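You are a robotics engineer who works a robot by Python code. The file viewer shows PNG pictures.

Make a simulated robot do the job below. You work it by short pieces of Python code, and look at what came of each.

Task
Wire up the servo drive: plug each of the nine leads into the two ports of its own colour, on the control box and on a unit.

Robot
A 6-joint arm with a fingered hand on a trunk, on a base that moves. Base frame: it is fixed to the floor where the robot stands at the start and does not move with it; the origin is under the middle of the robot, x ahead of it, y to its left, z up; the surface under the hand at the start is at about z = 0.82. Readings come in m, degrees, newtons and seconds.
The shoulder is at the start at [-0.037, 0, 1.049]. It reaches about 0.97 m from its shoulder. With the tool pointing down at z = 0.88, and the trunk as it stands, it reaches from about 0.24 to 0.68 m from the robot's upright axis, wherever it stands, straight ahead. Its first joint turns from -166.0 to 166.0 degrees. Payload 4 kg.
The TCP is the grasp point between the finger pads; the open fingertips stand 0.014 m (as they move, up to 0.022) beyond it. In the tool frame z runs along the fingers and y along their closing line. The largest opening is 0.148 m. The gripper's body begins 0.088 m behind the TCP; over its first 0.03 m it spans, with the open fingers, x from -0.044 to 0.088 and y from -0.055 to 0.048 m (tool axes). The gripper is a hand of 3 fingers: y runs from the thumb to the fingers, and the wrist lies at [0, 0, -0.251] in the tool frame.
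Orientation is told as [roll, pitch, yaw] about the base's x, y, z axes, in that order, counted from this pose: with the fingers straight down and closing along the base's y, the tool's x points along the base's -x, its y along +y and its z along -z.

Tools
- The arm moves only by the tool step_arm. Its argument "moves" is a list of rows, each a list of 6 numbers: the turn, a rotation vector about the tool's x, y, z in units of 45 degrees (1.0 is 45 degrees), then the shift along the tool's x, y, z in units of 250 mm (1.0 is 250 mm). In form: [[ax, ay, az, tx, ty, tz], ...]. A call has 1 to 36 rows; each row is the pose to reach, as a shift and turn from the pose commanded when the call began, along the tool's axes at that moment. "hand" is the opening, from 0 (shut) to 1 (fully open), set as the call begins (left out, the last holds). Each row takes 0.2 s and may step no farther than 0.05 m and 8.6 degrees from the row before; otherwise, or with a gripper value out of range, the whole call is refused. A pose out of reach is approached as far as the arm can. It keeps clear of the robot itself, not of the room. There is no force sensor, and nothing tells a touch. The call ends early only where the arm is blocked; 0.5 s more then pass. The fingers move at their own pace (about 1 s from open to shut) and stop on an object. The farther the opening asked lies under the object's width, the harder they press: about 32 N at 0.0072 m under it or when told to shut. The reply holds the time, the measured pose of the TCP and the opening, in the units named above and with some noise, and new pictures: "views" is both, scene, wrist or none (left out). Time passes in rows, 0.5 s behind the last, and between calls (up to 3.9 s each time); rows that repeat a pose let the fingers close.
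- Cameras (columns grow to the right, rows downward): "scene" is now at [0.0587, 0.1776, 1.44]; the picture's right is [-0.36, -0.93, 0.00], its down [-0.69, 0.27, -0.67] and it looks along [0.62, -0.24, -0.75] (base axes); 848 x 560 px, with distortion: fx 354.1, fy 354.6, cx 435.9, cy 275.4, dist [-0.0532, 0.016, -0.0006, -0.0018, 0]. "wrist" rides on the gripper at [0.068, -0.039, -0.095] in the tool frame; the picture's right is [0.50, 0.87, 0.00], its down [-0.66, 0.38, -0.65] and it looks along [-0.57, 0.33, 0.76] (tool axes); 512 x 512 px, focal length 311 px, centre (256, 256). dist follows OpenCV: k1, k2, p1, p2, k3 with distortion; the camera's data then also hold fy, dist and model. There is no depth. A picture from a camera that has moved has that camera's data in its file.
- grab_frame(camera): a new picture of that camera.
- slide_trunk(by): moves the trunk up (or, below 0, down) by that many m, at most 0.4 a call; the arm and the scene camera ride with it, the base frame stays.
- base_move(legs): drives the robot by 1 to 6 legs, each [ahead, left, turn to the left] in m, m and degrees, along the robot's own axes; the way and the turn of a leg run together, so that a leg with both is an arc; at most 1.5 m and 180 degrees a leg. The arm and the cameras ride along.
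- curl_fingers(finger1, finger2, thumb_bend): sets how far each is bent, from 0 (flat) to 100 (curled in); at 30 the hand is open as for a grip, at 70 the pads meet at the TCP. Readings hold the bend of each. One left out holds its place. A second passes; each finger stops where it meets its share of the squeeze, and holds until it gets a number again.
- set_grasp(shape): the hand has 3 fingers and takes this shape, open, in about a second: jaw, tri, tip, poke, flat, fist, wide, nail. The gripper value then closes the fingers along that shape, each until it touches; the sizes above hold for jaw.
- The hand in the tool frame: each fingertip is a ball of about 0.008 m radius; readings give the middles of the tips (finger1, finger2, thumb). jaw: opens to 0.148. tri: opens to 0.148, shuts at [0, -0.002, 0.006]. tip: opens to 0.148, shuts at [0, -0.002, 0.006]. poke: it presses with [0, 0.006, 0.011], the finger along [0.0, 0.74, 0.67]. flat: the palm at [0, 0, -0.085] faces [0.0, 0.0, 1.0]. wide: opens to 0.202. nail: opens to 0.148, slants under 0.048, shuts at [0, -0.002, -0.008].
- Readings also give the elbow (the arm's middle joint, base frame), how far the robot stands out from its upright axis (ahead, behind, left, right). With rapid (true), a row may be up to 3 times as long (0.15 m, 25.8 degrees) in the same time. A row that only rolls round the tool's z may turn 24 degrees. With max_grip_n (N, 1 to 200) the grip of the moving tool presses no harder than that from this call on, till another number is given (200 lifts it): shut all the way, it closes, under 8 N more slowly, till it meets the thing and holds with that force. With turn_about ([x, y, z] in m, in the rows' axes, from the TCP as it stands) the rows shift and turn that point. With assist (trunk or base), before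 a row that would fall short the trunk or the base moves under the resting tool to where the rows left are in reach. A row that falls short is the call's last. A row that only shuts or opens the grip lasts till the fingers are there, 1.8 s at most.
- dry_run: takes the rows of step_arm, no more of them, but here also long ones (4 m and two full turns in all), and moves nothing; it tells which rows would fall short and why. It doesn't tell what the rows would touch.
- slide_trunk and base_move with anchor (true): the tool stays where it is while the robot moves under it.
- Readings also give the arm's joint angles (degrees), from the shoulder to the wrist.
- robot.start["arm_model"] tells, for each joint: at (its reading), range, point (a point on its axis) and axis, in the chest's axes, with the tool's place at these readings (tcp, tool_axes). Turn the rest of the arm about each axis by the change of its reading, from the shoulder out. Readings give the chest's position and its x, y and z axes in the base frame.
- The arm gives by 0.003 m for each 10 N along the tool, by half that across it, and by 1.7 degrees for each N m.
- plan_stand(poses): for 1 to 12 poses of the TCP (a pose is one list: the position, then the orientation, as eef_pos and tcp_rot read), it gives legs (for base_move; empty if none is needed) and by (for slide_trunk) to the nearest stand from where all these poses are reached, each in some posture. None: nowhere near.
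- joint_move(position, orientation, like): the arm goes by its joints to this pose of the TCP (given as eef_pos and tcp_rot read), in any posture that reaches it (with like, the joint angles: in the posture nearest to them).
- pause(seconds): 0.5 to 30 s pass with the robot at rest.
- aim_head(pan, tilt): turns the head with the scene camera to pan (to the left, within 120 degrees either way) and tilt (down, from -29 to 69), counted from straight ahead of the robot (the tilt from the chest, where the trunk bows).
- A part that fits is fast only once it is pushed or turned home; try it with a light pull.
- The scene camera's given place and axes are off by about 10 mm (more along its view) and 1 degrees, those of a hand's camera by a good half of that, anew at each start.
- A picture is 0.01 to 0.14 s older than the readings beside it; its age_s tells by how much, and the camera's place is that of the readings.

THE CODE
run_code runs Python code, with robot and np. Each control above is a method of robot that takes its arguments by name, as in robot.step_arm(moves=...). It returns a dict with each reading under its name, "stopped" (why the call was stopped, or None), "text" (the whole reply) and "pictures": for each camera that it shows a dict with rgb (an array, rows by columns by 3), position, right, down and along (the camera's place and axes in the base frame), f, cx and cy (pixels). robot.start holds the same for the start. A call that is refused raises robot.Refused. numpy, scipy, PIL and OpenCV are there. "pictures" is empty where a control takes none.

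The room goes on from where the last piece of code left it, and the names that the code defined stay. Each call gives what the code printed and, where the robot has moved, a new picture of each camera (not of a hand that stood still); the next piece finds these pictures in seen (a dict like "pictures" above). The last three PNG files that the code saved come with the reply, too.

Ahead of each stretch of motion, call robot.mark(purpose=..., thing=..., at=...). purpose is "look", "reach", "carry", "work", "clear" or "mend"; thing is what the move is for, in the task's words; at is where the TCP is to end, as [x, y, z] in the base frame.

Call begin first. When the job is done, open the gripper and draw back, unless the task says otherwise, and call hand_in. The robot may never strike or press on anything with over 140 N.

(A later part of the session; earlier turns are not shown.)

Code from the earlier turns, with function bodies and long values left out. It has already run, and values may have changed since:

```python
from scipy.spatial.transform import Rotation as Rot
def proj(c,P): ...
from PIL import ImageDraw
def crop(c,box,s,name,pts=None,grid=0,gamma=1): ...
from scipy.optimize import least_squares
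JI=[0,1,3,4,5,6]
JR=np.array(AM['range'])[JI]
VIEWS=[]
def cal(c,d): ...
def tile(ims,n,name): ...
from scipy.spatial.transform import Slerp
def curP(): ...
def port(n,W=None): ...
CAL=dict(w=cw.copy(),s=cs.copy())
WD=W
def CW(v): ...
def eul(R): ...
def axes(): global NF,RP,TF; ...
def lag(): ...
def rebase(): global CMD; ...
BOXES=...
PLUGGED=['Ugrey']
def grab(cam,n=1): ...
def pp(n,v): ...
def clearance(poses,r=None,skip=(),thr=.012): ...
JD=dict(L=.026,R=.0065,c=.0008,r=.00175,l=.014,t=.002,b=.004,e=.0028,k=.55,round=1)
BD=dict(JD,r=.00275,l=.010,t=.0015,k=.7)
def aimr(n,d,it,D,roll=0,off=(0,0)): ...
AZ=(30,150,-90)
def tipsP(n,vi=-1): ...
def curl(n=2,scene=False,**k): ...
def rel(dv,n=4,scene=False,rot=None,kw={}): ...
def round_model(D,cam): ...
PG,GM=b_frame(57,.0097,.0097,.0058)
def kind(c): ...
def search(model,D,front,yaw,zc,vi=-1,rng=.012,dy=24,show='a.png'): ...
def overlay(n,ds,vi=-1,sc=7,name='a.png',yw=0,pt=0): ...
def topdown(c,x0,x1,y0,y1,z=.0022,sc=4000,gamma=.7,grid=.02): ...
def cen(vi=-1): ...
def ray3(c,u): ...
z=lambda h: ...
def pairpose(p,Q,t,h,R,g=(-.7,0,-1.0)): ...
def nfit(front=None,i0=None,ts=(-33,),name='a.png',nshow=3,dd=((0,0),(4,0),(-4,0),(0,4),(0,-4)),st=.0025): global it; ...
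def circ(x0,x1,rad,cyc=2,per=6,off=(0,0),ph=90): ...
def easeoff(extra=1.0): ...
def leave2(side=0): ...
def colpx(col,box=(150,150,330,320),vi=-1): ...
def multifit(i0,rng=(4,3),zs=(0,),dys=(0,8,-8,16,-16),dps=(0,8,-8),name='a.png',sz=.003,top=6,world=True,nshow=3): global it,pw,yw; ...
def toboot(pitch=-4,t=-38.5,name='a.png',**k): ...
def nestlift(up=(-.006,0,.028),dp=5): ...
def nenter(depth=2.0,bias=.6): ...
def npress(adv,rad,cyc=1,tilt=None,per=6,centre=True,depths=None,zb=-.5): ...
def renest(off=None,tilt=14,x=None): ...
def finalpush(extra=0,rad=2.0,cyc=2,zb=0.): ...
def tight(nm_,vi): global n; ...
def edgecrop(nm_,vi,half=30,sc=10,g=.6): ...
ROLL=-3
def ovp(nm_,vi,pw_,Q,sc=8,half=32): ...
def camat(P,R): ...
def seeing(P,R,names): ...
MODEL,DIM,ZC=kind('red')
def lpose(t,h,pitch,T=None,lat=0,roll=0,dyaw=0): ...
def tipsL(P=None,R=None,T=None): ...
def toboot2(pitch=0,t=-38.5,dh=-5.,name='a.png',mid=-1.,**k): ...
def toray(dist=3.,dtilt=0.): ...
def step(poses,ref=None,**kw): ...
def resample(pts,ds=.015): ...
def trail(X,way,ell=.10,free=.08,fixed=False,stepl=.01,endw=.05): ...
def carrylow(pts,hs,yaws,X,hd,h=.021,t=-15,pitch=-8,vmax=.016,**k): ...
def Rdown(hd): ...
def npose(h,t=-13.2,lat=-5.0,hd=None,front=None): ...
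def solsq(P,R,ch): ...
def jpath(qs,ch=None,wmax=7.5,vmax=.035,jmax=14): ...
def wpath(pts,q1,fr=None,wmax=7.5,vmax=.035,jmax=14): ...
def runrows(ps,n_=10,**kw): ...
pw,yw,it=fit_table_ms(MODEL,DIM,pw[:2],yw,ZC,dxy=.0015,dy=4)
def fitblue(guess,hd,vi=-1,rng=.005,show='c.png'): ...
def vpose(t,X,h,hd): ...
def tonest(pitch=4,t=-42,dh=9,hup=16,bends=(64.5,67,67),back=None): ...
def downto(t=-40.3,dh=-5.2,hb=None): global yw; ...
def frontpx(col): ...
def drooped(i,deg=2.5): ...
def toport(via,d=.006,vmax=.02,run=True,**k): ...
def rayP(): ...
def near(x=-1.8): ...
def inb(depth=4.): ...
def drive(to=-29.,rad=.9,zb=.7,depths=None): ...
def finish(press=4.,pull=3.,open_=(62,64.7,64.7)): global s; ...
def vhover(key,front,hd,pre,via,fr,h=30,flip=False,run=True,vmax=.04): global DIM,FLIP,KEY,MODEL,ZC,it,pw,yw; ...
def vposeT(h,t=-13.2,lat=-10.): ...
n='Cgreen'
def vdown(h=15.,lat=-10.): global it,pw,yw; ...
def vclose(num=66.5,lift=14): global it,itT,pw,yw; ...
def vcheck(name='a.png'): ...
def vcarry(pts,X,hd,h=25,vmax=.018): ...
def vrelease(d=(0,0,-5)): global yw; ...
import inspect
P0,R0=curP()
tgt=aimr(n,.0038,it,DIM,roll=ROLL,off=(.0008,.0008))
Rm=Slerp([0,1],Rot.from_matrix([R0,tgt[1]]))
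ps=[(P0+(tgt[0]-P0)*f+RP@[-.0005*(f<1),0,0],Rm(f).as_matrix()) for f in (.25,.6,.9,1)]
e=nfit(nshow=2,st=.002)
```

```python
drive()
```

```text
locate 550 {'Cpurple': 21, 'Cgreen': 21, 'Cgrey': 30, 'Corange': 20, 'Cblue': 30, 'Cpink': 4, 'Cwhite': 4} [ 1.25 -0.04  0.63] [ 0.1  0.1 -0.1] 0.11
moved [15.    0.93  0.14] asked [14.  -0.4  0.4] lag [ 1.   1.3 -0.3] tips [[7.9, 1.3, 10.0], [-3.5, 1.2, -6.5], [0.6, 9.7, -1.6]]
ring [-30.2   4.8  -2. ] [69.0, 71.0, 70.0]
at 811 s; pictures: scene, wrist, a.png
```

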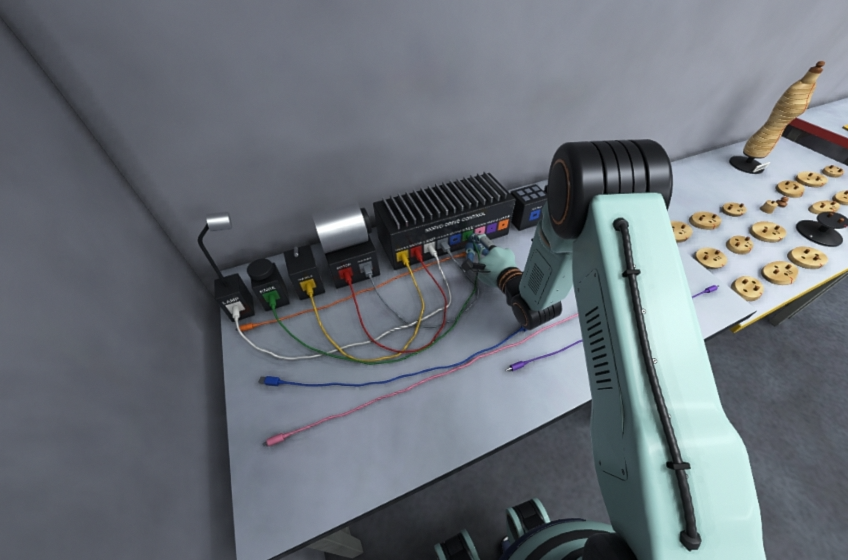

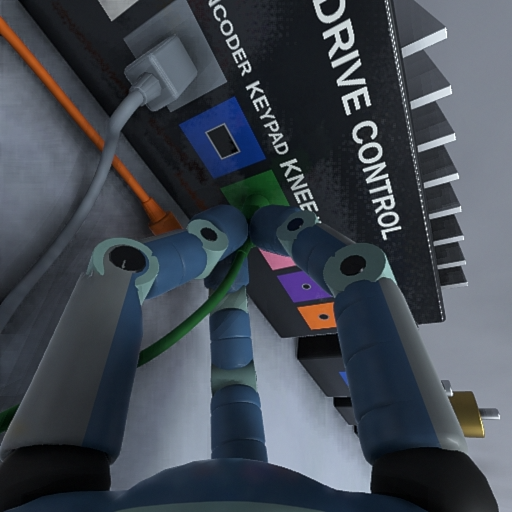

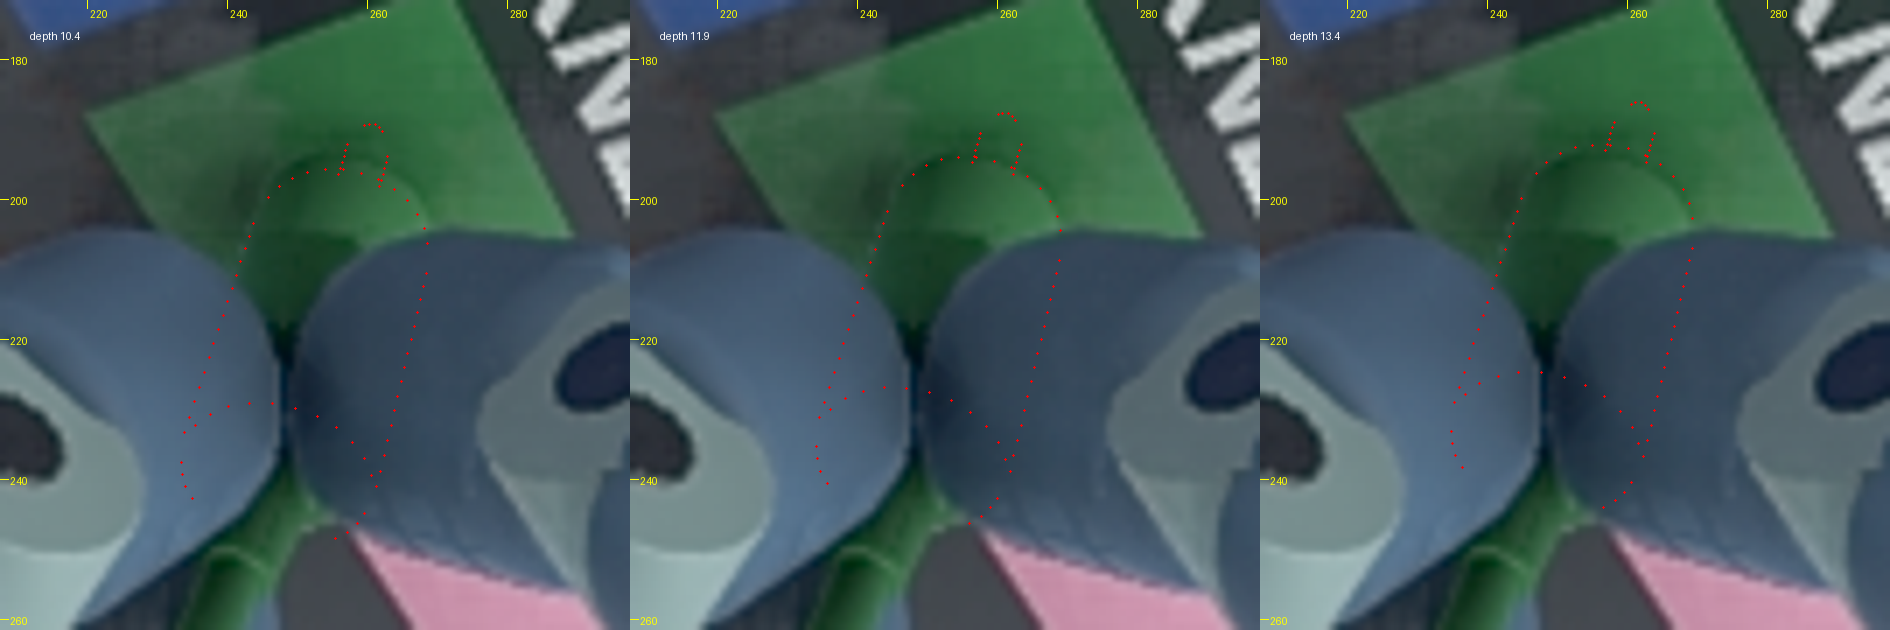

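```python
print(tipsP(n),lag(),eul(RP.T@curP()[1]@GM.T)); s=tight(n,len(VIEWS)-1); print(JD); crop(CW(VIEWS[-1]),(170,140,340,330),6,None,gamma=.6,grid=20).save('a.png')
```

```text
[[-28.    2.7   9.2]
 [-32.3   1.5 -10.4]
 [-30.4  10.3  -4.7]] [ 1.   1.3 -0.3] [ -3.2 -22.2   1.6]
Cgreen 550 depth 12.04 [-0.  -0.8  3.4] rear [-27.5  -1.6  -0.4] sc 14 0.17
{'L': 0.0262, 'R': 0.0065, 'c': 0.00075, 'r': 0.0016, 'l': 0.0134, 't': 0.002, 'b': 0.0042, 'e': 0.0027, 'k': 0.55, 'round': 1, 'ci': 0.0004}
at 811 s; pictures: a.png
```

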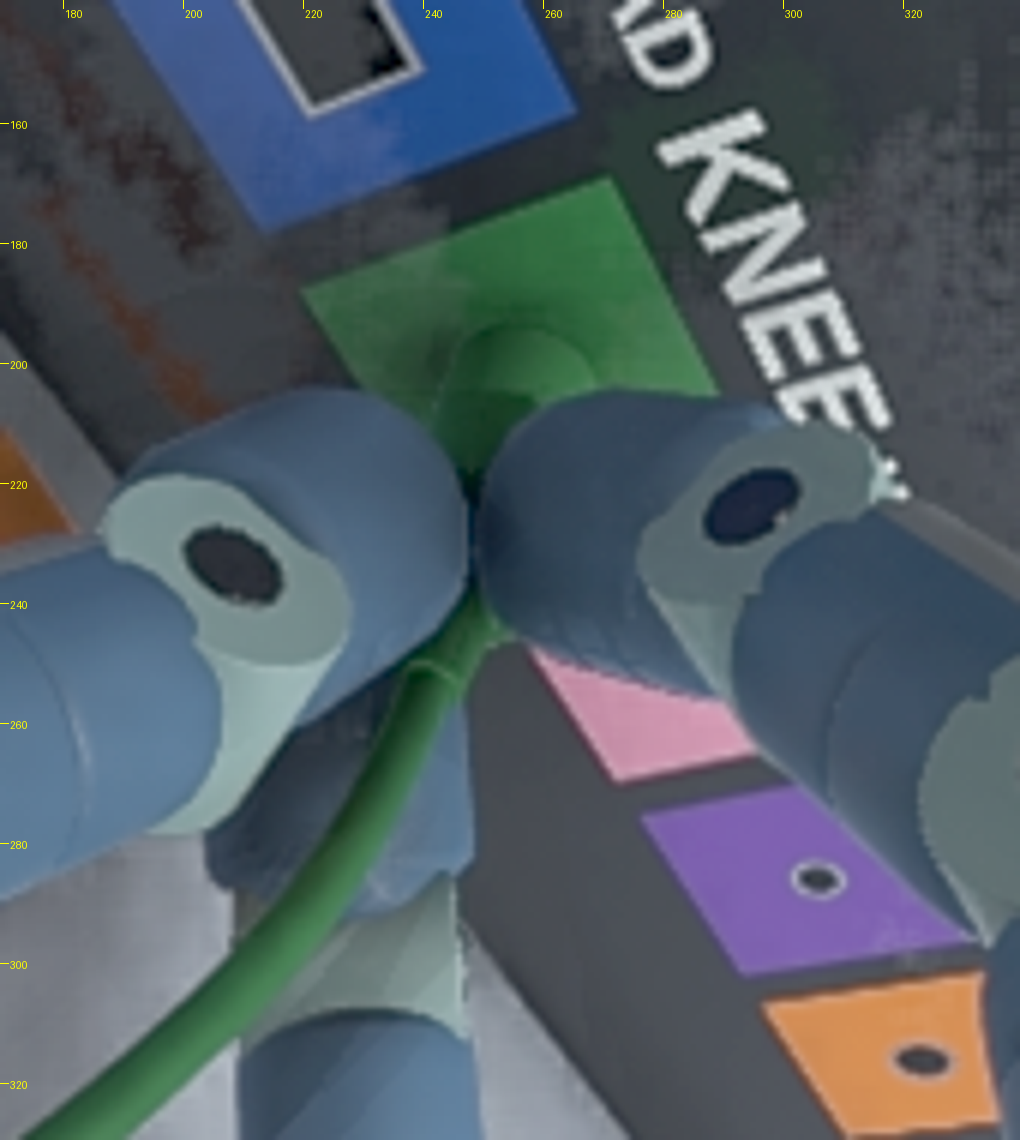

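```python
robot.mark(purpose='mend',thing='green lead plug',at=[float(x) for x in pp(n,(-39,0,0))])
curl(finger1=62,finger2=64.7,thumb_bend=64.7,n=14);s=tight(n,len(VIEWS)-1);overlay(n,[11.4,12.4,13.4],sc=7);print(tipsP(n))
```

```text
locate 551 {'Cpurple': 44, 'Cgreen': 22, 'Cgrey': 29, 'Corange': 41, 'Cblue': 42, 'Cpink': 14, 'Cwhite': 4} [ 1.29 -0.27  0.1 ] [ 0.15  0.07 -0.1 ] 0.11
bend [62.0, 64.0, 64.0] tips [[15.1, -0.1, 22.5], [-2.9, -16.4, -4.8], [-2.4, 17.7, -4.7]] lag [ 4.5  0.3 -1.3]
Cgreen 551 depth 12.75 [-0.   0.1 -0. ] rear [-26.9  -0.1   0.2] sc 43 0.23
[[-22.4   0.9  22.4]
 [-28.6 -17.1  -8.8]
 [-28.5  17.1 -10.2]]
at 812 s; pictures: scene, wrist, a.png
```

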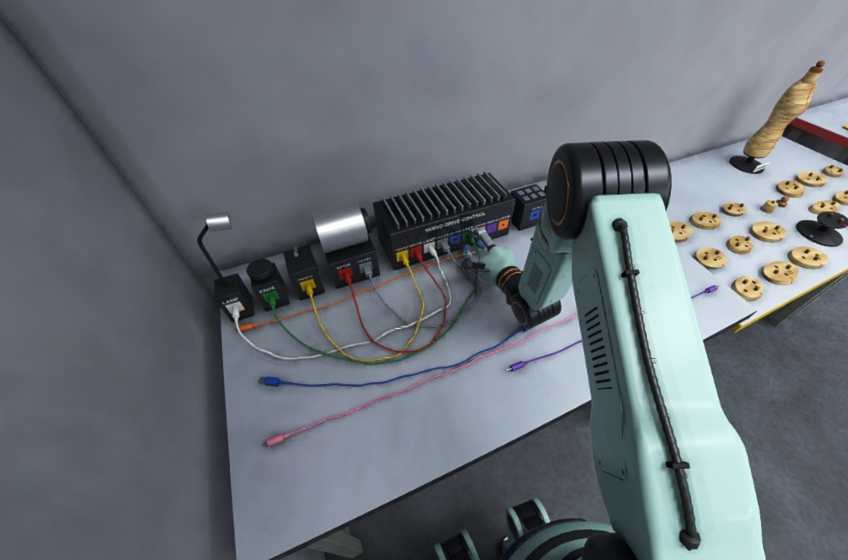

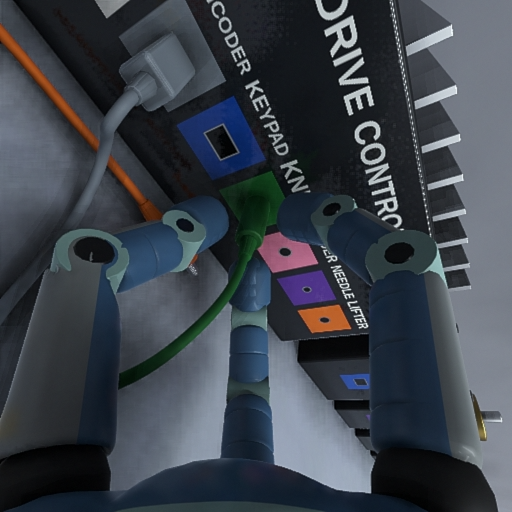

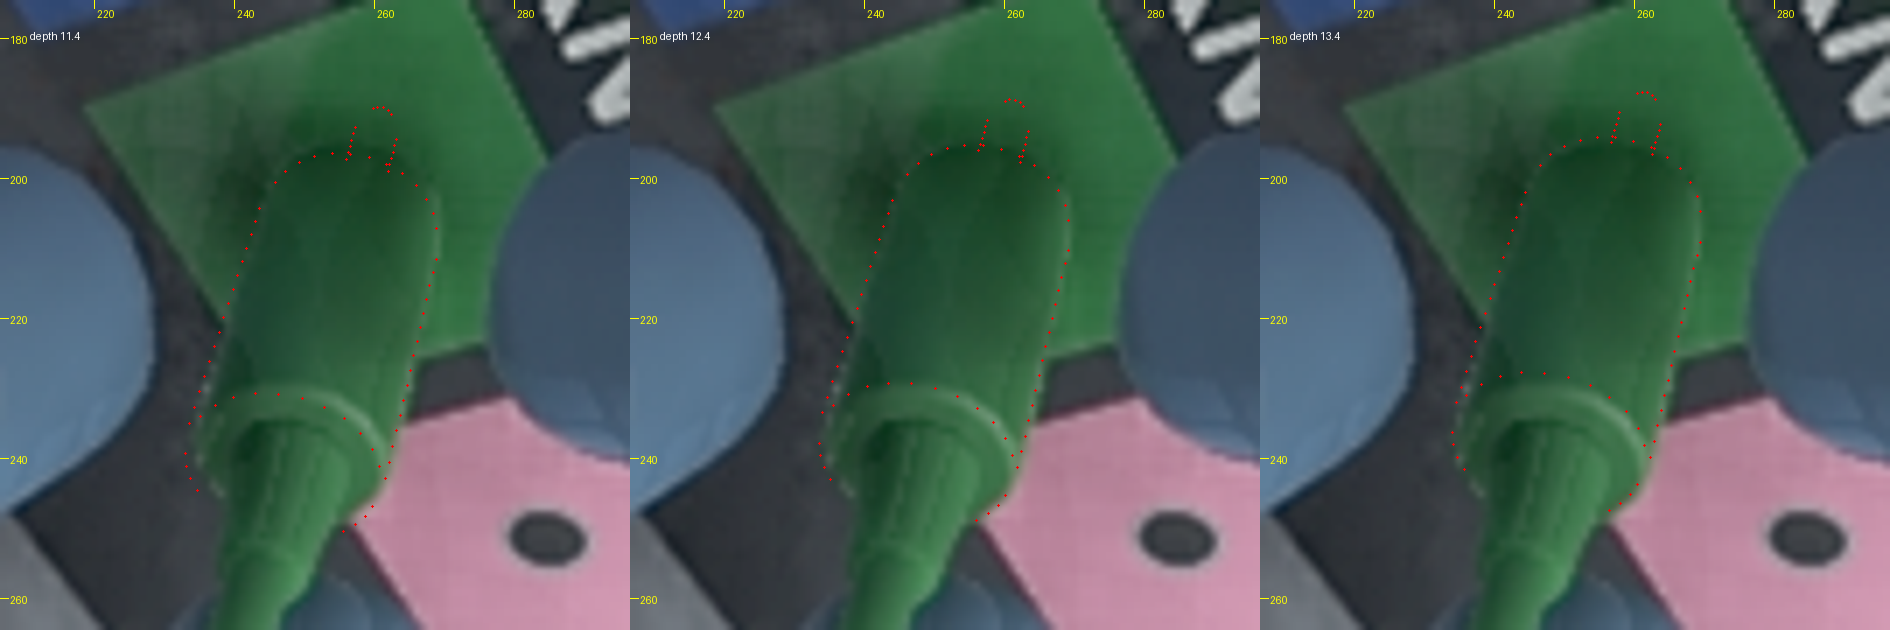

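```python
renest(tilt=10)
```

```text
clearance mm: {}
4 rows; q min [ 21.  52. 110. -25. -74.  64.] max [ 21.  53. 111. -25. -72.  64.] err 0.0
locate 552 {'Cpurple': 44, 'Cgreen': 25, 'Cgrey': 26, 'Corange': 44, 'Cblue': 40, 'Cpink': 12, 'Cwhite': 1} [0.42 0.46 0.22] [ 0.14 -0.   -0.04] 0.11
miss mm [ 0.3 -0.5  0.6] deg [-0.4 -0.1  0.2] lag [ 0.3 -0.5  0.6] bend [62.0, 64.0, 64.0] tips [[15.1, -0.1, 23.7], [-2.6, -16.8, -2.9], [-2.2, 16.9, -4.3]]
locate 553 {'Cpurple': 18, 'Cgreen': 27, 'Cgrey': 26, 'Corange': 22, 'Cblue': 31, 'Cwhite': 1} [0.37 0.52 0.33] [ 0.13  0.02 -0.07] 0.08
bend [69.0, 69.0, 70.0] tips [[8.8, 0.6, 11.2], [1.2, -8.6, -0.3], [0.1, 7.6, -0.5]] lag [ 0.  -0.1  0.5]
[-37.6  -0.6   0.8] [[-35.6, 0.6, 10.0], [-38.0, -9.3, -3.0], [-39.1, 6.8, -4.6]]
at 815 s; pictures: scene, wrist, a.png
```

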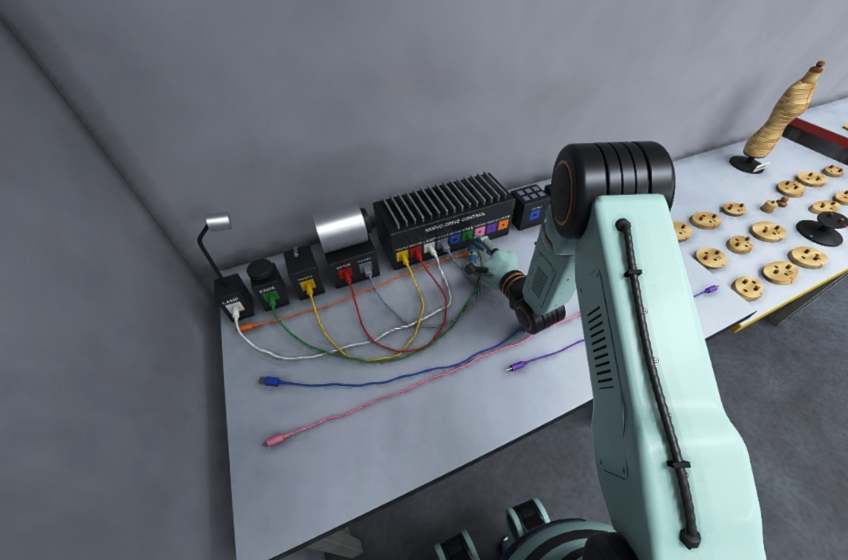

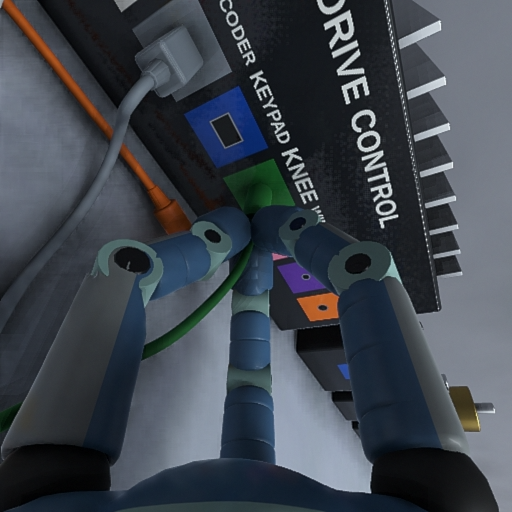

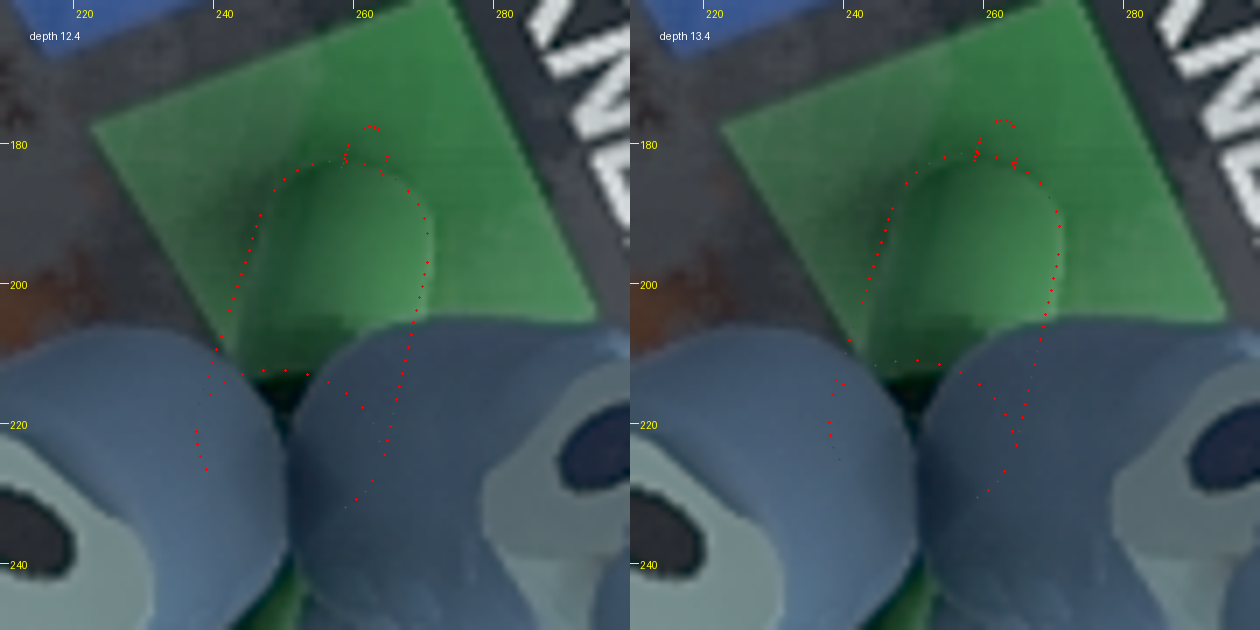

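```python
robot.mark(purpose='work',thing='green lead plug into its port',at=[float(x) for x in pp(n,(-31,0,-4))]);drive(to=-28.5,zb=.6);print(tipsP(n))
```

```text
locate 554 {'Cpurple': 18, 'Cgreen': 26, 'Cgrey': 29, 'Corange': 22, 'Cblue': 30, 'Cwhite': 4} [ 1.61  0.51 -0.14] [ 0.14  0.04 -0.1 ] 0.1
moved [ 5.64  1.24 -0.48] asked [ 9.1  0.8 -0.2] lag [-3.5  0.4 -0.3] tips [[6.7, 0.5, 12.0], [1.2, -8.6, -0.3], [0.7, 9.0, -1.1]]
ring [-32.4   1.    0.1] [70.0, 69.0, 70.0]
[[-32.3   1.7   9.4]
 [-32.3  -8.1  -3.5]
 [-32.7   9.4  -5.5]]
at 817 s; pictures: scene, wrist, a.png
```

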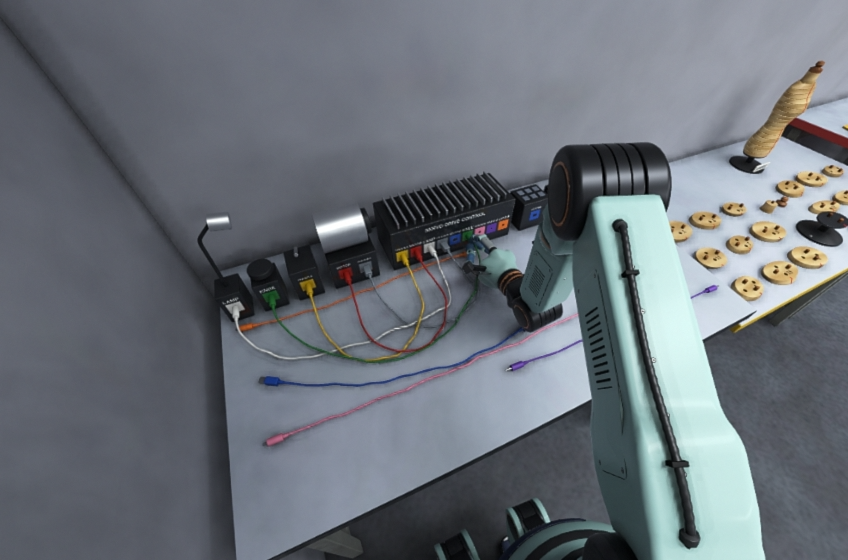

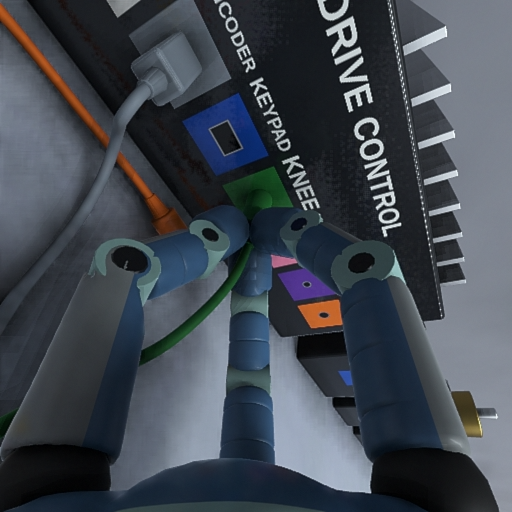

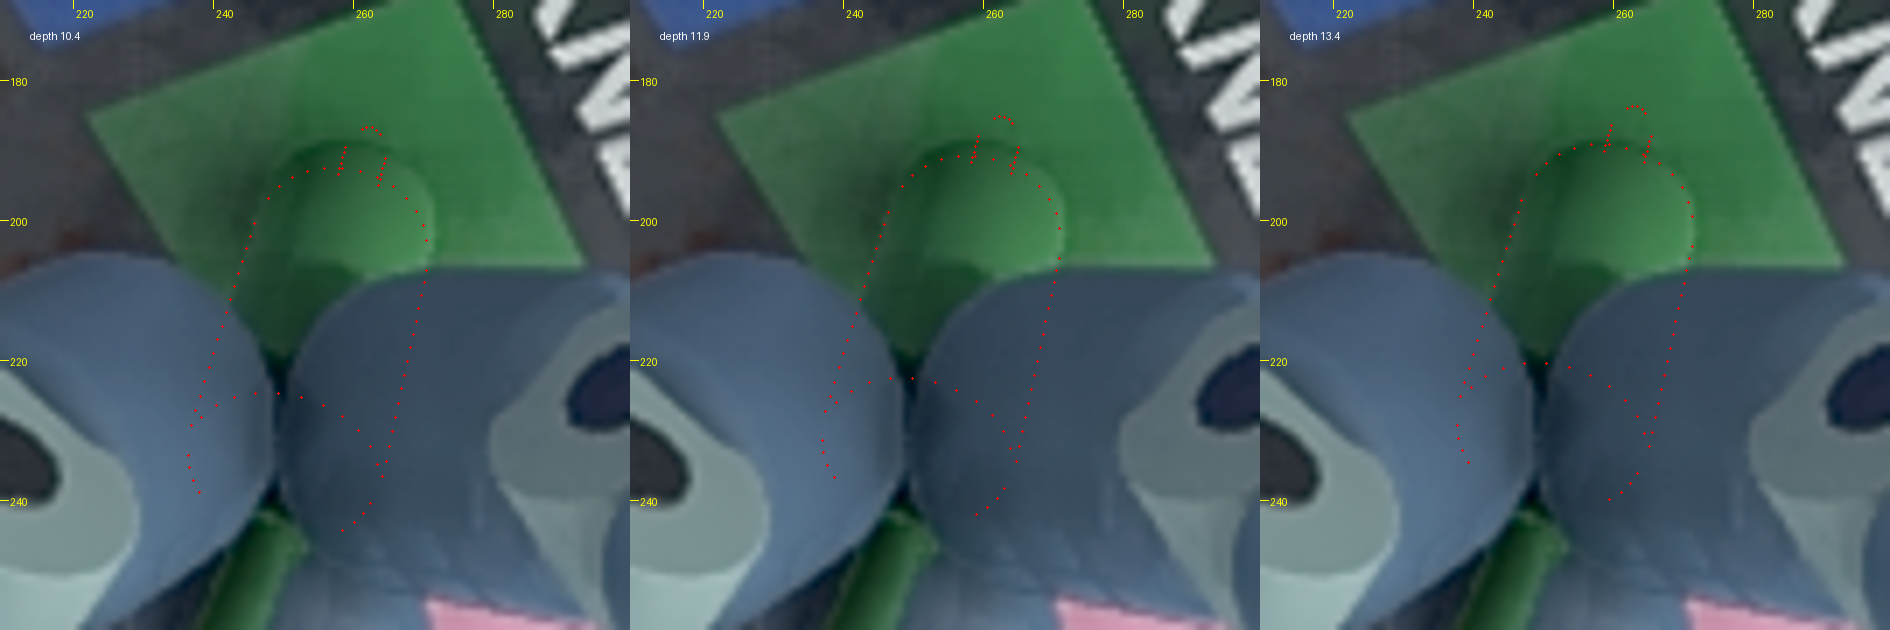

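```python
finish(press=3.)
```

```text
clearance mm: {}
locate 555 {'Cpurple': 19, 'Cgreen': 25, 'Cgrey': 28, 'Corange': 22, 'Cblue': 31, 'Cwhite': 3} [0.3  1.09 0.63] [ 0.15 -0.   -0.06] 0.09
bend [70.0, 69.0, 69.0] lag [-6.  -0.2  1. ] tips [[-31.2, 1.1, 9.3], [-30.7, -8.3, -3.9], [-31.6, 8.5, -4.5]] hand [ -3.7 -23.2   2.1]
ring [-31.2   0.4   0.3]
locate 556 {'Cpurple': 19, 'Cgreen': 27, 'Cgrey': 28, 'Corange': 22, 'Cblue': 30, 'Cwhite': 2} [ 1.03  0.8  -0.19] [ 0.11  0.04 -0.08] 0.1
moved [-2.2   1.07 -2.17] asked [-9.  0.  0.] lag [ 0.8  0.9 -1.2] tips [[7.4, -1.0, 12.7], [0.9, -9.6, 0.5], [2.4, 7.2, -0.6]]
ring [-33.8  -0.6   0.6]
locate 557 {'Cpurple': 44, 'Cgreen': 24, 'Cgrey': 26, 'Corange': 44, 'Cblue': 40, 'Cpink': 11, 'Cwhite': 1} [1.42 0.46 0.29] [ 0.15  0.02 -0.04] 0.11
bend [62.0, 63.0, 64.0] tips [[15.7, -1.2, 23.6], [-2.8, -17.1, -4.7], [-2.8, 17.1, -4.2]] lag [ 0.3 -0.2 -0.9]
Cgreen 557 depth 13.82 [-0.  -0.5  0.7] rear [-25.8  -0.3  -0.2] sc 42 0.26
at 821 s; pictures: scene, wrist, a.png
```

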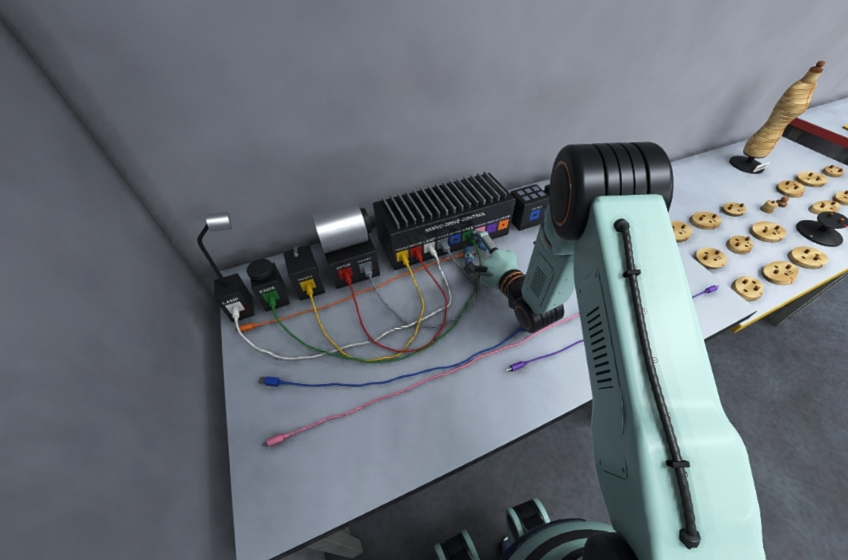

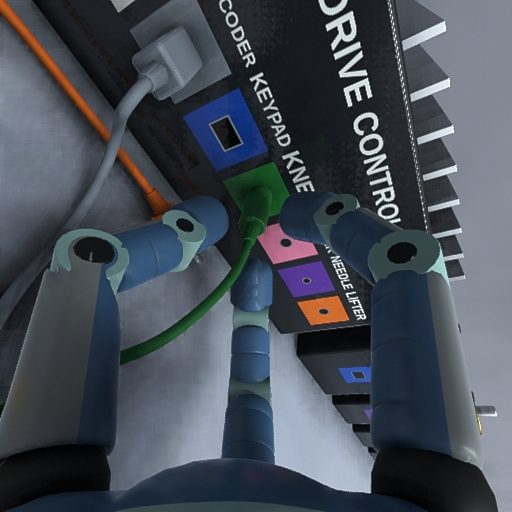

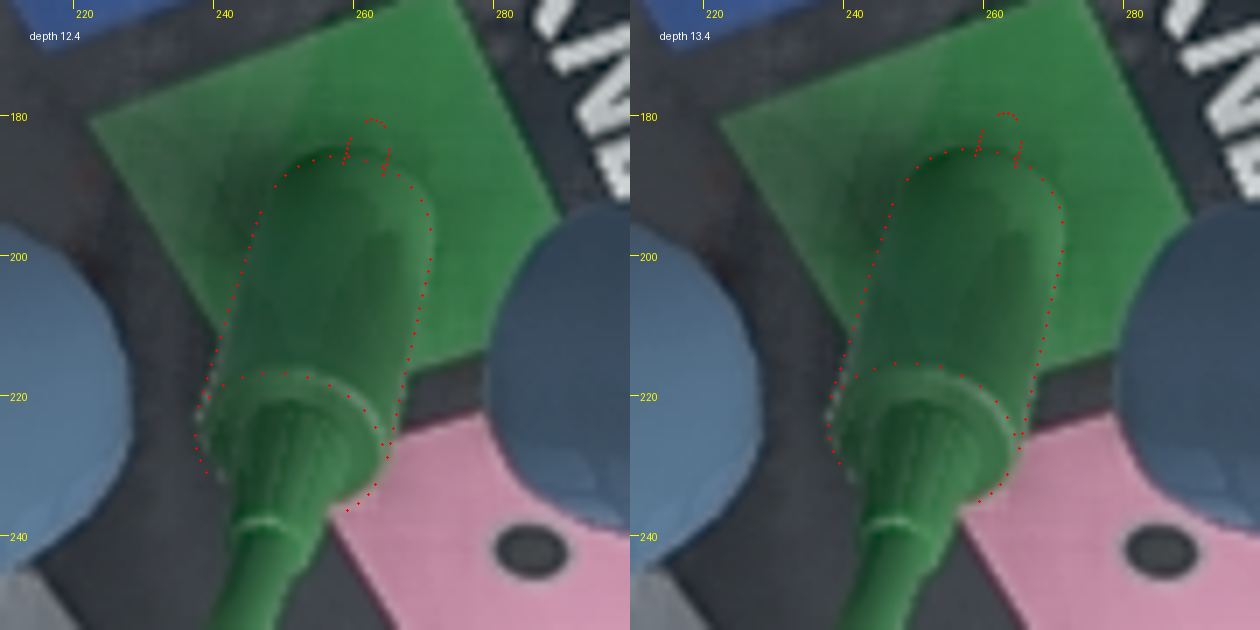

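```python
PLUGGED.append('Cgreen');ACTIVE=[]
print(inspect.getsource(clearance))
import re
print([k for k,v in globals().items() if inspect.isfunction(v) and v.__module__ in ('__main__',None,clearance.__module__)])
im=topdown(cal(grab('scene',12),CAL['s']),.40,.90,-.75,.55,z=.005,sc=1300)
```

```text
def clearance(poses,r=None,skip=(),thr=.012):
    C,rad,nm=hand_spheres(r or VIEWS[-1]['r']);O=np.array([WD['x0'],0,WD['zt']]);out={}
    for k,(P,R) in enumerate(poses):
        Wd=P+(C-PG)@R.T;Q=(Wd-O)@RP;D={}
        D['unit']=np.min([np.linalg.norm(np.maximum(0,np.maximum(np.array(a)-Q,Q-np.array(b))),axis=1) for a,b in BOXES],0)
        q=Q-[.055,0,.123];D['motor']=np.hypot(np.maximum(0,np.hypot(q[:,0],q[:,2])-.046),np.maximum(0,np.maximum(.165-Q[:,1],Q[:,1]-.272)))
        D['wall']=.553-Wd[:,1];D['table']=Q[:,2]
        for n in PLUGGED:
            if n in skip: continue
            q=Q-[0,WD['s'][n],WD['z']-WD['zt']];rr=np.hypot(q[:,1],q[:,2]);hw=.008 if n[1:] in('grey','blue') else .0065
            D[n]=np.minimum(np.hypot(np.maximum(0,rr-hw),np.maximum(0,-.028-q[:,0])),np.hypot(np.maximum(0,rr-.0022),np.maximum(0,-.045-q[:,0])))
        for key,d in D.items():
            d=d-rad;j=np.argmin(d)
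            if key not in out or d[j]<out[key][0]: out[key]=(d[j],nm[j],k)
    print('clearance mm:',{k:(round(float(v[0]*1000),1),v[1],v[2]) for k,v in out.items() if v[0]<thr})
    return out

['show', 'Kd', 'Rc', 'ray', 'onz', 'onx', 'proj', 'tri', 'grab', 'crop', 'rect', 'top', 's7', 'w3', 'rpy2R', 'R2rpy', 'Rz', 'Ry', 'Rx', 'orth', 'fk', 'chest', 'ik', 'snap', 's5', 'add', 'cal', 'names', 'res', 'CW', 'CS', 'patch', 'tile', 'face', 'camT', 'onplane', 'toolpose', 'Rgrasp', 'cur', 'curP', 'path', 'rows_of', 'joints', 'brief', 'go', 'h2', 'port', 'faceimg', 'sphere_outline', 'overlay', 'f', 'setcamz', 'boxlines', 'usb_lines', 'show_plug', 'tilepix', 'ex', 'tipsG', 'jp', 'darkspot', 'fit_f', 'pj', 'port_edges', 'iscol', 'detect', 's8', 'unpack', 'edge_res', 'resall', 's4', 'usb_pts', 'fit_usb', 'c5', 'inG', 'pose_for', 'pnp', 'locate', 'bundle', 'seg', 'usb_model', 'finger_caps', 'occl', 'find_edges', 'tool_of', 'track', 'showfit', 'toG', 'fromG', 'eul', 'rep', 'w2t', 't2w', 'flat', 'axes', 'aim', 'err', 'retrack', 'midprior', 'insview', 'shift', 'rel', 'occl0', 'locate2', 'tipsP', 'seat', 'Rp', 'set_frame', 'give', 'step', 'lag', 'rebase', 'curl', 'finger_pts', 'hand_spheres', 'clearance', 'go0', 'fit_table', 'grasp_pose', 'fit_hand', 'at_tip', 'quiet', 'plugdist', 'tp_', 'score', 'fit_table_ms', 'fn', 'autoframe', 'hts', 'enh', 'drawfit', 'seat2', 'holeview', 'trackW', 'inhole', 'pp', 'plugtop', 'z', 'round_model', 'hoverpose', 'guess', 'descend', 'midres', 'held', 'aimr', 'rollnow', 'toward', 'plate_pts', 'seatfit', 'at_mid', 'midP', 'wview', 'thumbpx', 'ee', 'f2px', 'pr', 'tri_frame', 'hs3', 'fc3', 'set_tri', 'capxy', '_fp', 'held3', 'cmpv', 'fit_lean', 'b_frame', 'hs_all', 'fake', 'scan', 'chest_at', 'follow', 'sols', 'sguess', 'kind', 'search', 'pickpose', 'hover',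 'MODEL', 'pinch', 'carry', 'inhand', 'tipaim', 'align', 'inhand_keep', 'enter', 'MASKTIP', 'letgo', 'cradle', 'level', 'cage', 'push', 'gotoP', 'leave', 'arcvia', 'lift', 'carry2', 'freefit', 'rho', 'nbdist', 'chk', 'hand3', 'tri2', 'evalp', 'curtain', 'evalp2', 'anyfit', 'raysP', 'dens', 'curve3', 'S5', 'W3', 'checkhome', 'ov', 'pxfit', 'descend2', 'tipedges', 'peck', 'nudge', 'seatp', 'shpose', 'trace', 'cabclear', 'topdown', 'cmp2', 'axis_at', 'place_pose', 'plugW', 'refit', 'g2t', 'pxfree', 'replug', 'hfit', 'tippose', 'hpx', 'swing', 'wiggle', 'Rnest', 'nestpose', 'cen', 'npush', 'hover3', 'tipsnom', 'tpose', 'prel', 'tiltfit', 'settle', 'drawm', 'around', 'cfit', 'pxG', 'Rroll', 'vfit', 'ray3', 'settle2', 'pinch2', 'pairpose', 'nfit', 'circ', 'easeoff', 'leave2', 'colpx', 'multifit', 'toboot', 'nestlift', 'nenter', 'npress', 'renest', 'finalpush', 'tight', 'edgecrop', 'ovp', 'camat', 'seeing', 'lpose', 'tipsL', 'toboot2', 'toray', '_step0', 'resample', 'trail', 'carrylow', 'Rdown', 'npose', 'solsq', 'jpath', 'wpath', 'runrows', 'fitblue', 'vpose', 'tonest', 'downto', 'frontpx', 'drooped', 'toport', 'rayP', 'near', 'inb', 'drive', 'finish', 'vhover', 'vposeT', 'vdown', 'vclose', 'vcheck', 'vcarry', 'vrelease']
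at 821 s; pictures: none, as the robot has not moved
```

```python
print(BOXES,WD,PG,GM,BD,JR,JI)
topdown(cal(grab('scene',12),CAL['s']),.40,.90,-.75,.55,z=.005,sc=1300)
```

```text
[((0, 0.455, 0), (0.12, 0.505, 0.083)), ((0, 0.383, 0), (0.12, 0.433, 0.083)), ((0, 0.298, 0), (0.12, 0.357, 0.087)), ((0, 0.164, 0), (0.12, 0.272, 0.083)), ((0, -0.2, 0), (0.12, 0.128, 0.116)), ((0, -0.317, 0), (0.12, -0.237, 0.087)), ((0, -0.4, 0), (0.12, -0.345, 0.083)), ((0, -0.485, 0), (0.12, -0.43, 0.083)), ((0, -0.573, 0), (0.12, -0.515, 0.085)), ((0.004, 0.383, 0), (0.06, 0.433, 0.115)), ((0.005, 0.32, 0), (0.05, 0.335, 0.135)), ((0.005, -0.18, 0), (0.15, 0.115, 0.137)), ((0.006, -0.398, 0), (0.06, -0.347, 0.112)), ((0.008, -0.48, 0), (0.06, -0.435, 0.17)), ((0.015, -0.56, 0), (0.05, -0.53, 0.115)), ((0.012, 0.4, 0.215), (0.06, 0.46, 0.265)), ((0.03, 0.46, 0), (0.045, 0.485, 0.24))] {'yaw': np.float64(2.683637540514799), 'x0': np.float64(0.8232914450824609), 'z': np.float64(0.8660767494535901), 'h': np.float64(0.014664033714453531), 's': {'Cblue': np.float64(-0.03776187418220511), 'Cgreen': np.float64(-0.07281724515422784), 'Cgrey': np.float64(-0.002572293816194508), 'Corange': np.float64(-0.17812355263097485), 'Cpink': np.float64(-0.10779015485992847), 'Cpurple': np.float64(-0.14309002260163264), 'Cred': np.float64(0.06751263750504352), 'Cwhite': np.float64(0.03243694857942387), 'Cyellow': np.float64(0.10261515608512436), 'Ublue': np.float64(-0.27814675758035423), 'Ugreen': np.float64(0.40750823310949774), 'Ugrey': np.float64(0.19341612756887908), 'Uorange': np.float64(-0.45838521864558757), 'Upink': np.float64(-0.5443440551848364), 'Upurple': np.float64(-0.3733140057260945), 'Ured': np.float64(0.24139839521882847), 'Uwhite': np.float64(0.48212721635652744), 'Uyellow': np.float64(0.3276143583564582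)}, 'zt': 0.821} [-0.0042 -0.0024  0.0058] [[ 0.4717  0.2723  0.8387]
 [ 0.5    -0.866   0.    ]
 [ 0.7263  0.4193 -0.5446]] {'L': 0.0264, 'R': 0.0065, 'c': 0.00075, 'r': 0.00272, 'l': 0.0087, 't': 0.0015, 'b': 0.0042, 'e': 0.0027, 'k': 0.7, 'round': 1} [[-164.  164.]
 [ -84.  118.]
 [   2.  147.]
 [-164.  164.]
 [-115.  115.]
 [-172.  172.]] [0, 1, 3, 4, 5, 6]
at 821 s; pictures: none, as the robot has not moved
```

```python
topdown(cal(grab('scene',12),CAL['s']),.40,.90,-.75,.55,z=.005,sc=1300).save('a.png')
```

```text
at 821 s; pictures: a.png
```

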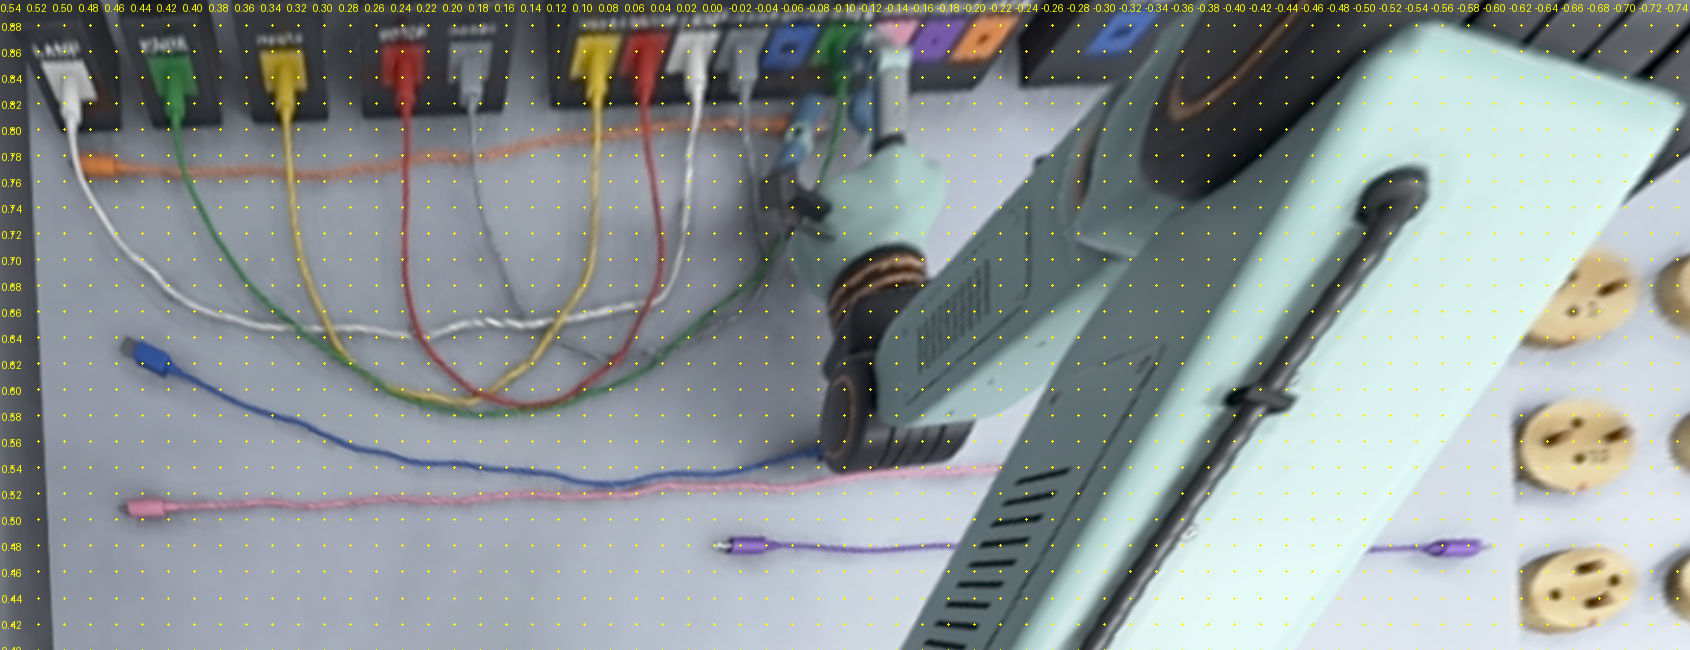

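```python
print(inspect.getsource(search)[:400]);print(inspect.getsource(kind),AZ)
ims=[]
for vi in (543,545,546,547,557):
    c=CW(VIEWS[vi]);u=proj(c,np.array([.805,-.07,WD['zt']+.0065]));ims.append(crop(c,(u[0]-50,u[1]-50,u[0]+50,u[1]+50),4,None,gamma=.7,grid=20))
tile(ims,5,'b.png')
for vi in (545,546,547):
    search(round_model,BD,np.array([.805,-.085]),-95,.0065,rng=.008,dy=8,vi=vi)
```

```text
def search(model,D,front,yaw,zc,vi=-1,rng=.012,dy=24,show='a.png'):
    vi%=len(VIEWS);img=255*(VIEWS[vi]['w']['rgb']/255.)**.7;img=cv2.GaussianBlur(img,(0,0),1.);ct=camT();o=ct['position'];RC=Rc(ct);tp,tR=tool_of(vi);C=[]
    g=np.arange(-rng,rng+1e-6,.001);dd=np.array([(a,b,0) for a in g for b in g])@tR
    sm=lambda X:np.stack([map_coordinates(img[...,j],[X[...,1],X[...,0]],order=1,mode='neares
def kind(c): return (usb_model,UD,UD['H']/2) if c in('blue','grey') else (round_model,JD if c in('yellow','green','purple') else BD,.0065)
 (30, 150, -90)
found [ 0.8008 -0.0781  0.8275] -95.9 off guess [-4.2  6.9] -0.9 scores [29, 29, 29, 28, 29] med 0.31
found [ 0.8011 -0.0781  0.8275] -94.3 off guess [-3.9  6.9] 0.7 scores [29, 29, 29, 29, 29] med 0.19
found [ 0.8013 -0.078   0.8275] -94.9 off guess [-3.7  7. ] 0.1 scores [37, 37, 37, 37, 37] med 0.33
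at 821 s; pictures: b.png, a.png
```

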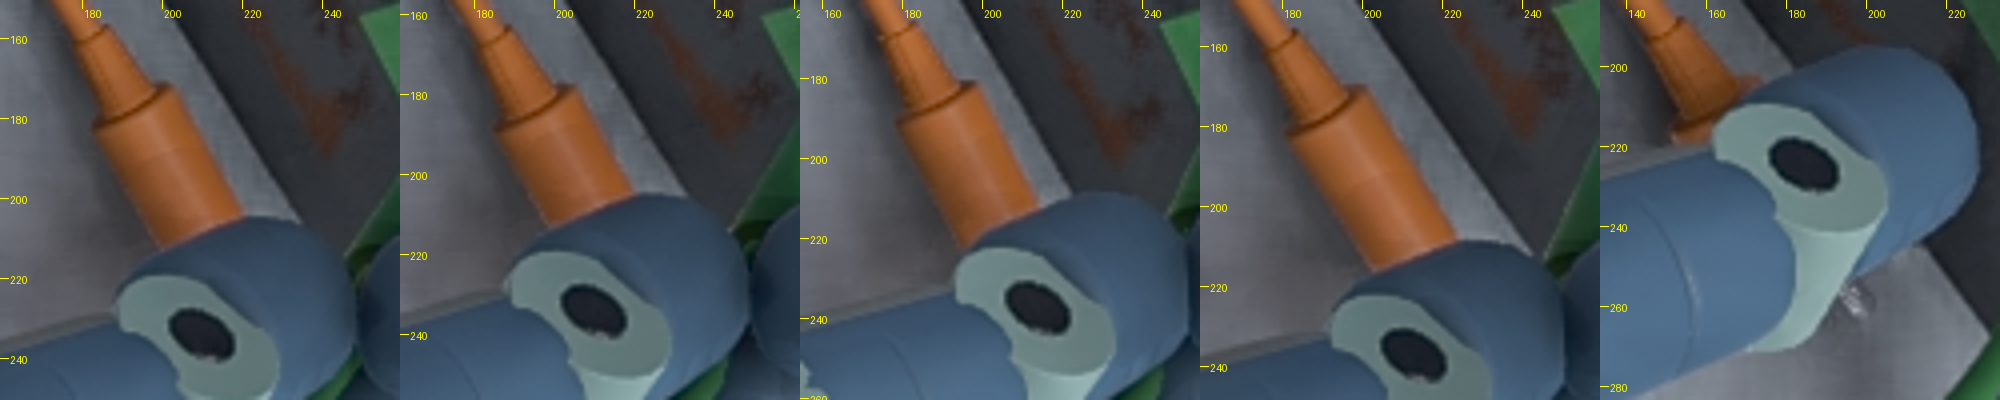

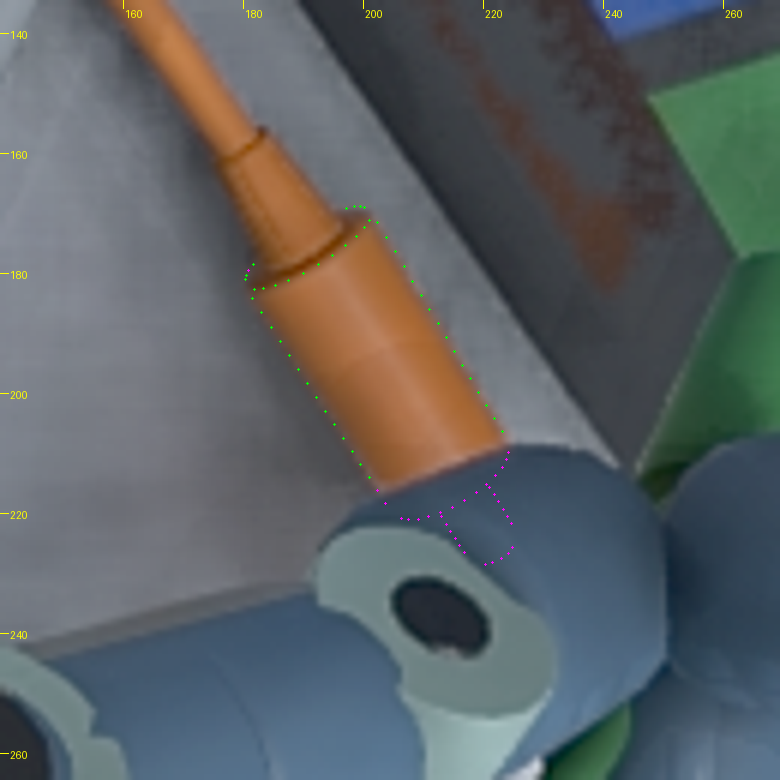

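```python
OR=(np.array([.8011,-.078,WD['zt']+.0065]),-95.)
cw=CW(VIEWS[557]);cs=cal(grab('scene',12),CAL['s'])
def cabpts(name,x,N=30):
    s_=np.linspace(0,1,N);B=np.array([(-41,0,0),(-41-x[0],0,x[1]),x[2:5],(x[5],x[6],-42.5)]);w=np.c_[(1-s_)**3,3*s_*(1-s_)**2,3*s_**2*(1-s_),s_**3]
    return np.array([pp(name,q) for q in w@B])
Uw=[(240,255),(225,283),(205,308),(180,328),(150,345),(122,356),(0,410)]
def ovl(c,P,box,sc):
    im=crop(c,box,sc,None,gamma=.7,grid=20);d=ImageDraw.Draw(im)
    for p in P:
        u=proj(c,p);X,Y=(u[0]+.5-int(box[0]))*sc,(u[1]+.5-int(box[1]))*sc;d.ellipse([X-2,Y-2,X+2,Y+2],fill=(255,0,0))
    return im
x=np.array([35,-2,-110,20,-38,-160,55.])
Us=[(475,287),(469,299),(461,314)]
def f(x):
    P=cabpts('Cgreen',x,120);a=np.array([proj(cw,p) for p in P]);b=np.array([proj(cs,p) for p in P])
    return np.r_[[np.min(np.linalg.norm(a-u,axis=1)) for u in Uw],[2*np.min(np.linalg.norm(b-u,axis=1)) for u in Us],(x-[35,-2,-110,20,-38,-160,55])/10]
x=least_squares(f,x,diff_step=.02).x;print(x.round(1),f(x).round(1));GC=cabpts('Cgreen',x,40)
print(((GC[::4]-port('Cgreen'))@RP*1000).round(0))
tile([ovl(cw,GC,(0,180,300,480),3),ovl(cs,GC,(420,230,520,330),9)],2,'a.png')
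```

```text
[  34.6   -1.7 -102.8    8.1  -22.8 -188.5  109.8] [ 2.6  1.7  1.4  2.4  1.6  1.7  2.8  2.8  0.5  1.8 -0.   0.   0.7 -1.2  1.5 -2.9  5.5]
[[ -41.    0.    0.]
 [ -51.    0.   -1.]
 [ -62.    2.   -3.]
 [ -73.    5.   -6.]
 [ -84.   10.  -10.]
 [ -97.   18.  -15.]
 [-112.   29.  -20.]
 [-128.   44.  -26.]
 [-148.   64.  -32.]
 [-170.   88.  -38.]]
at 821 s; pictures: a.png
```

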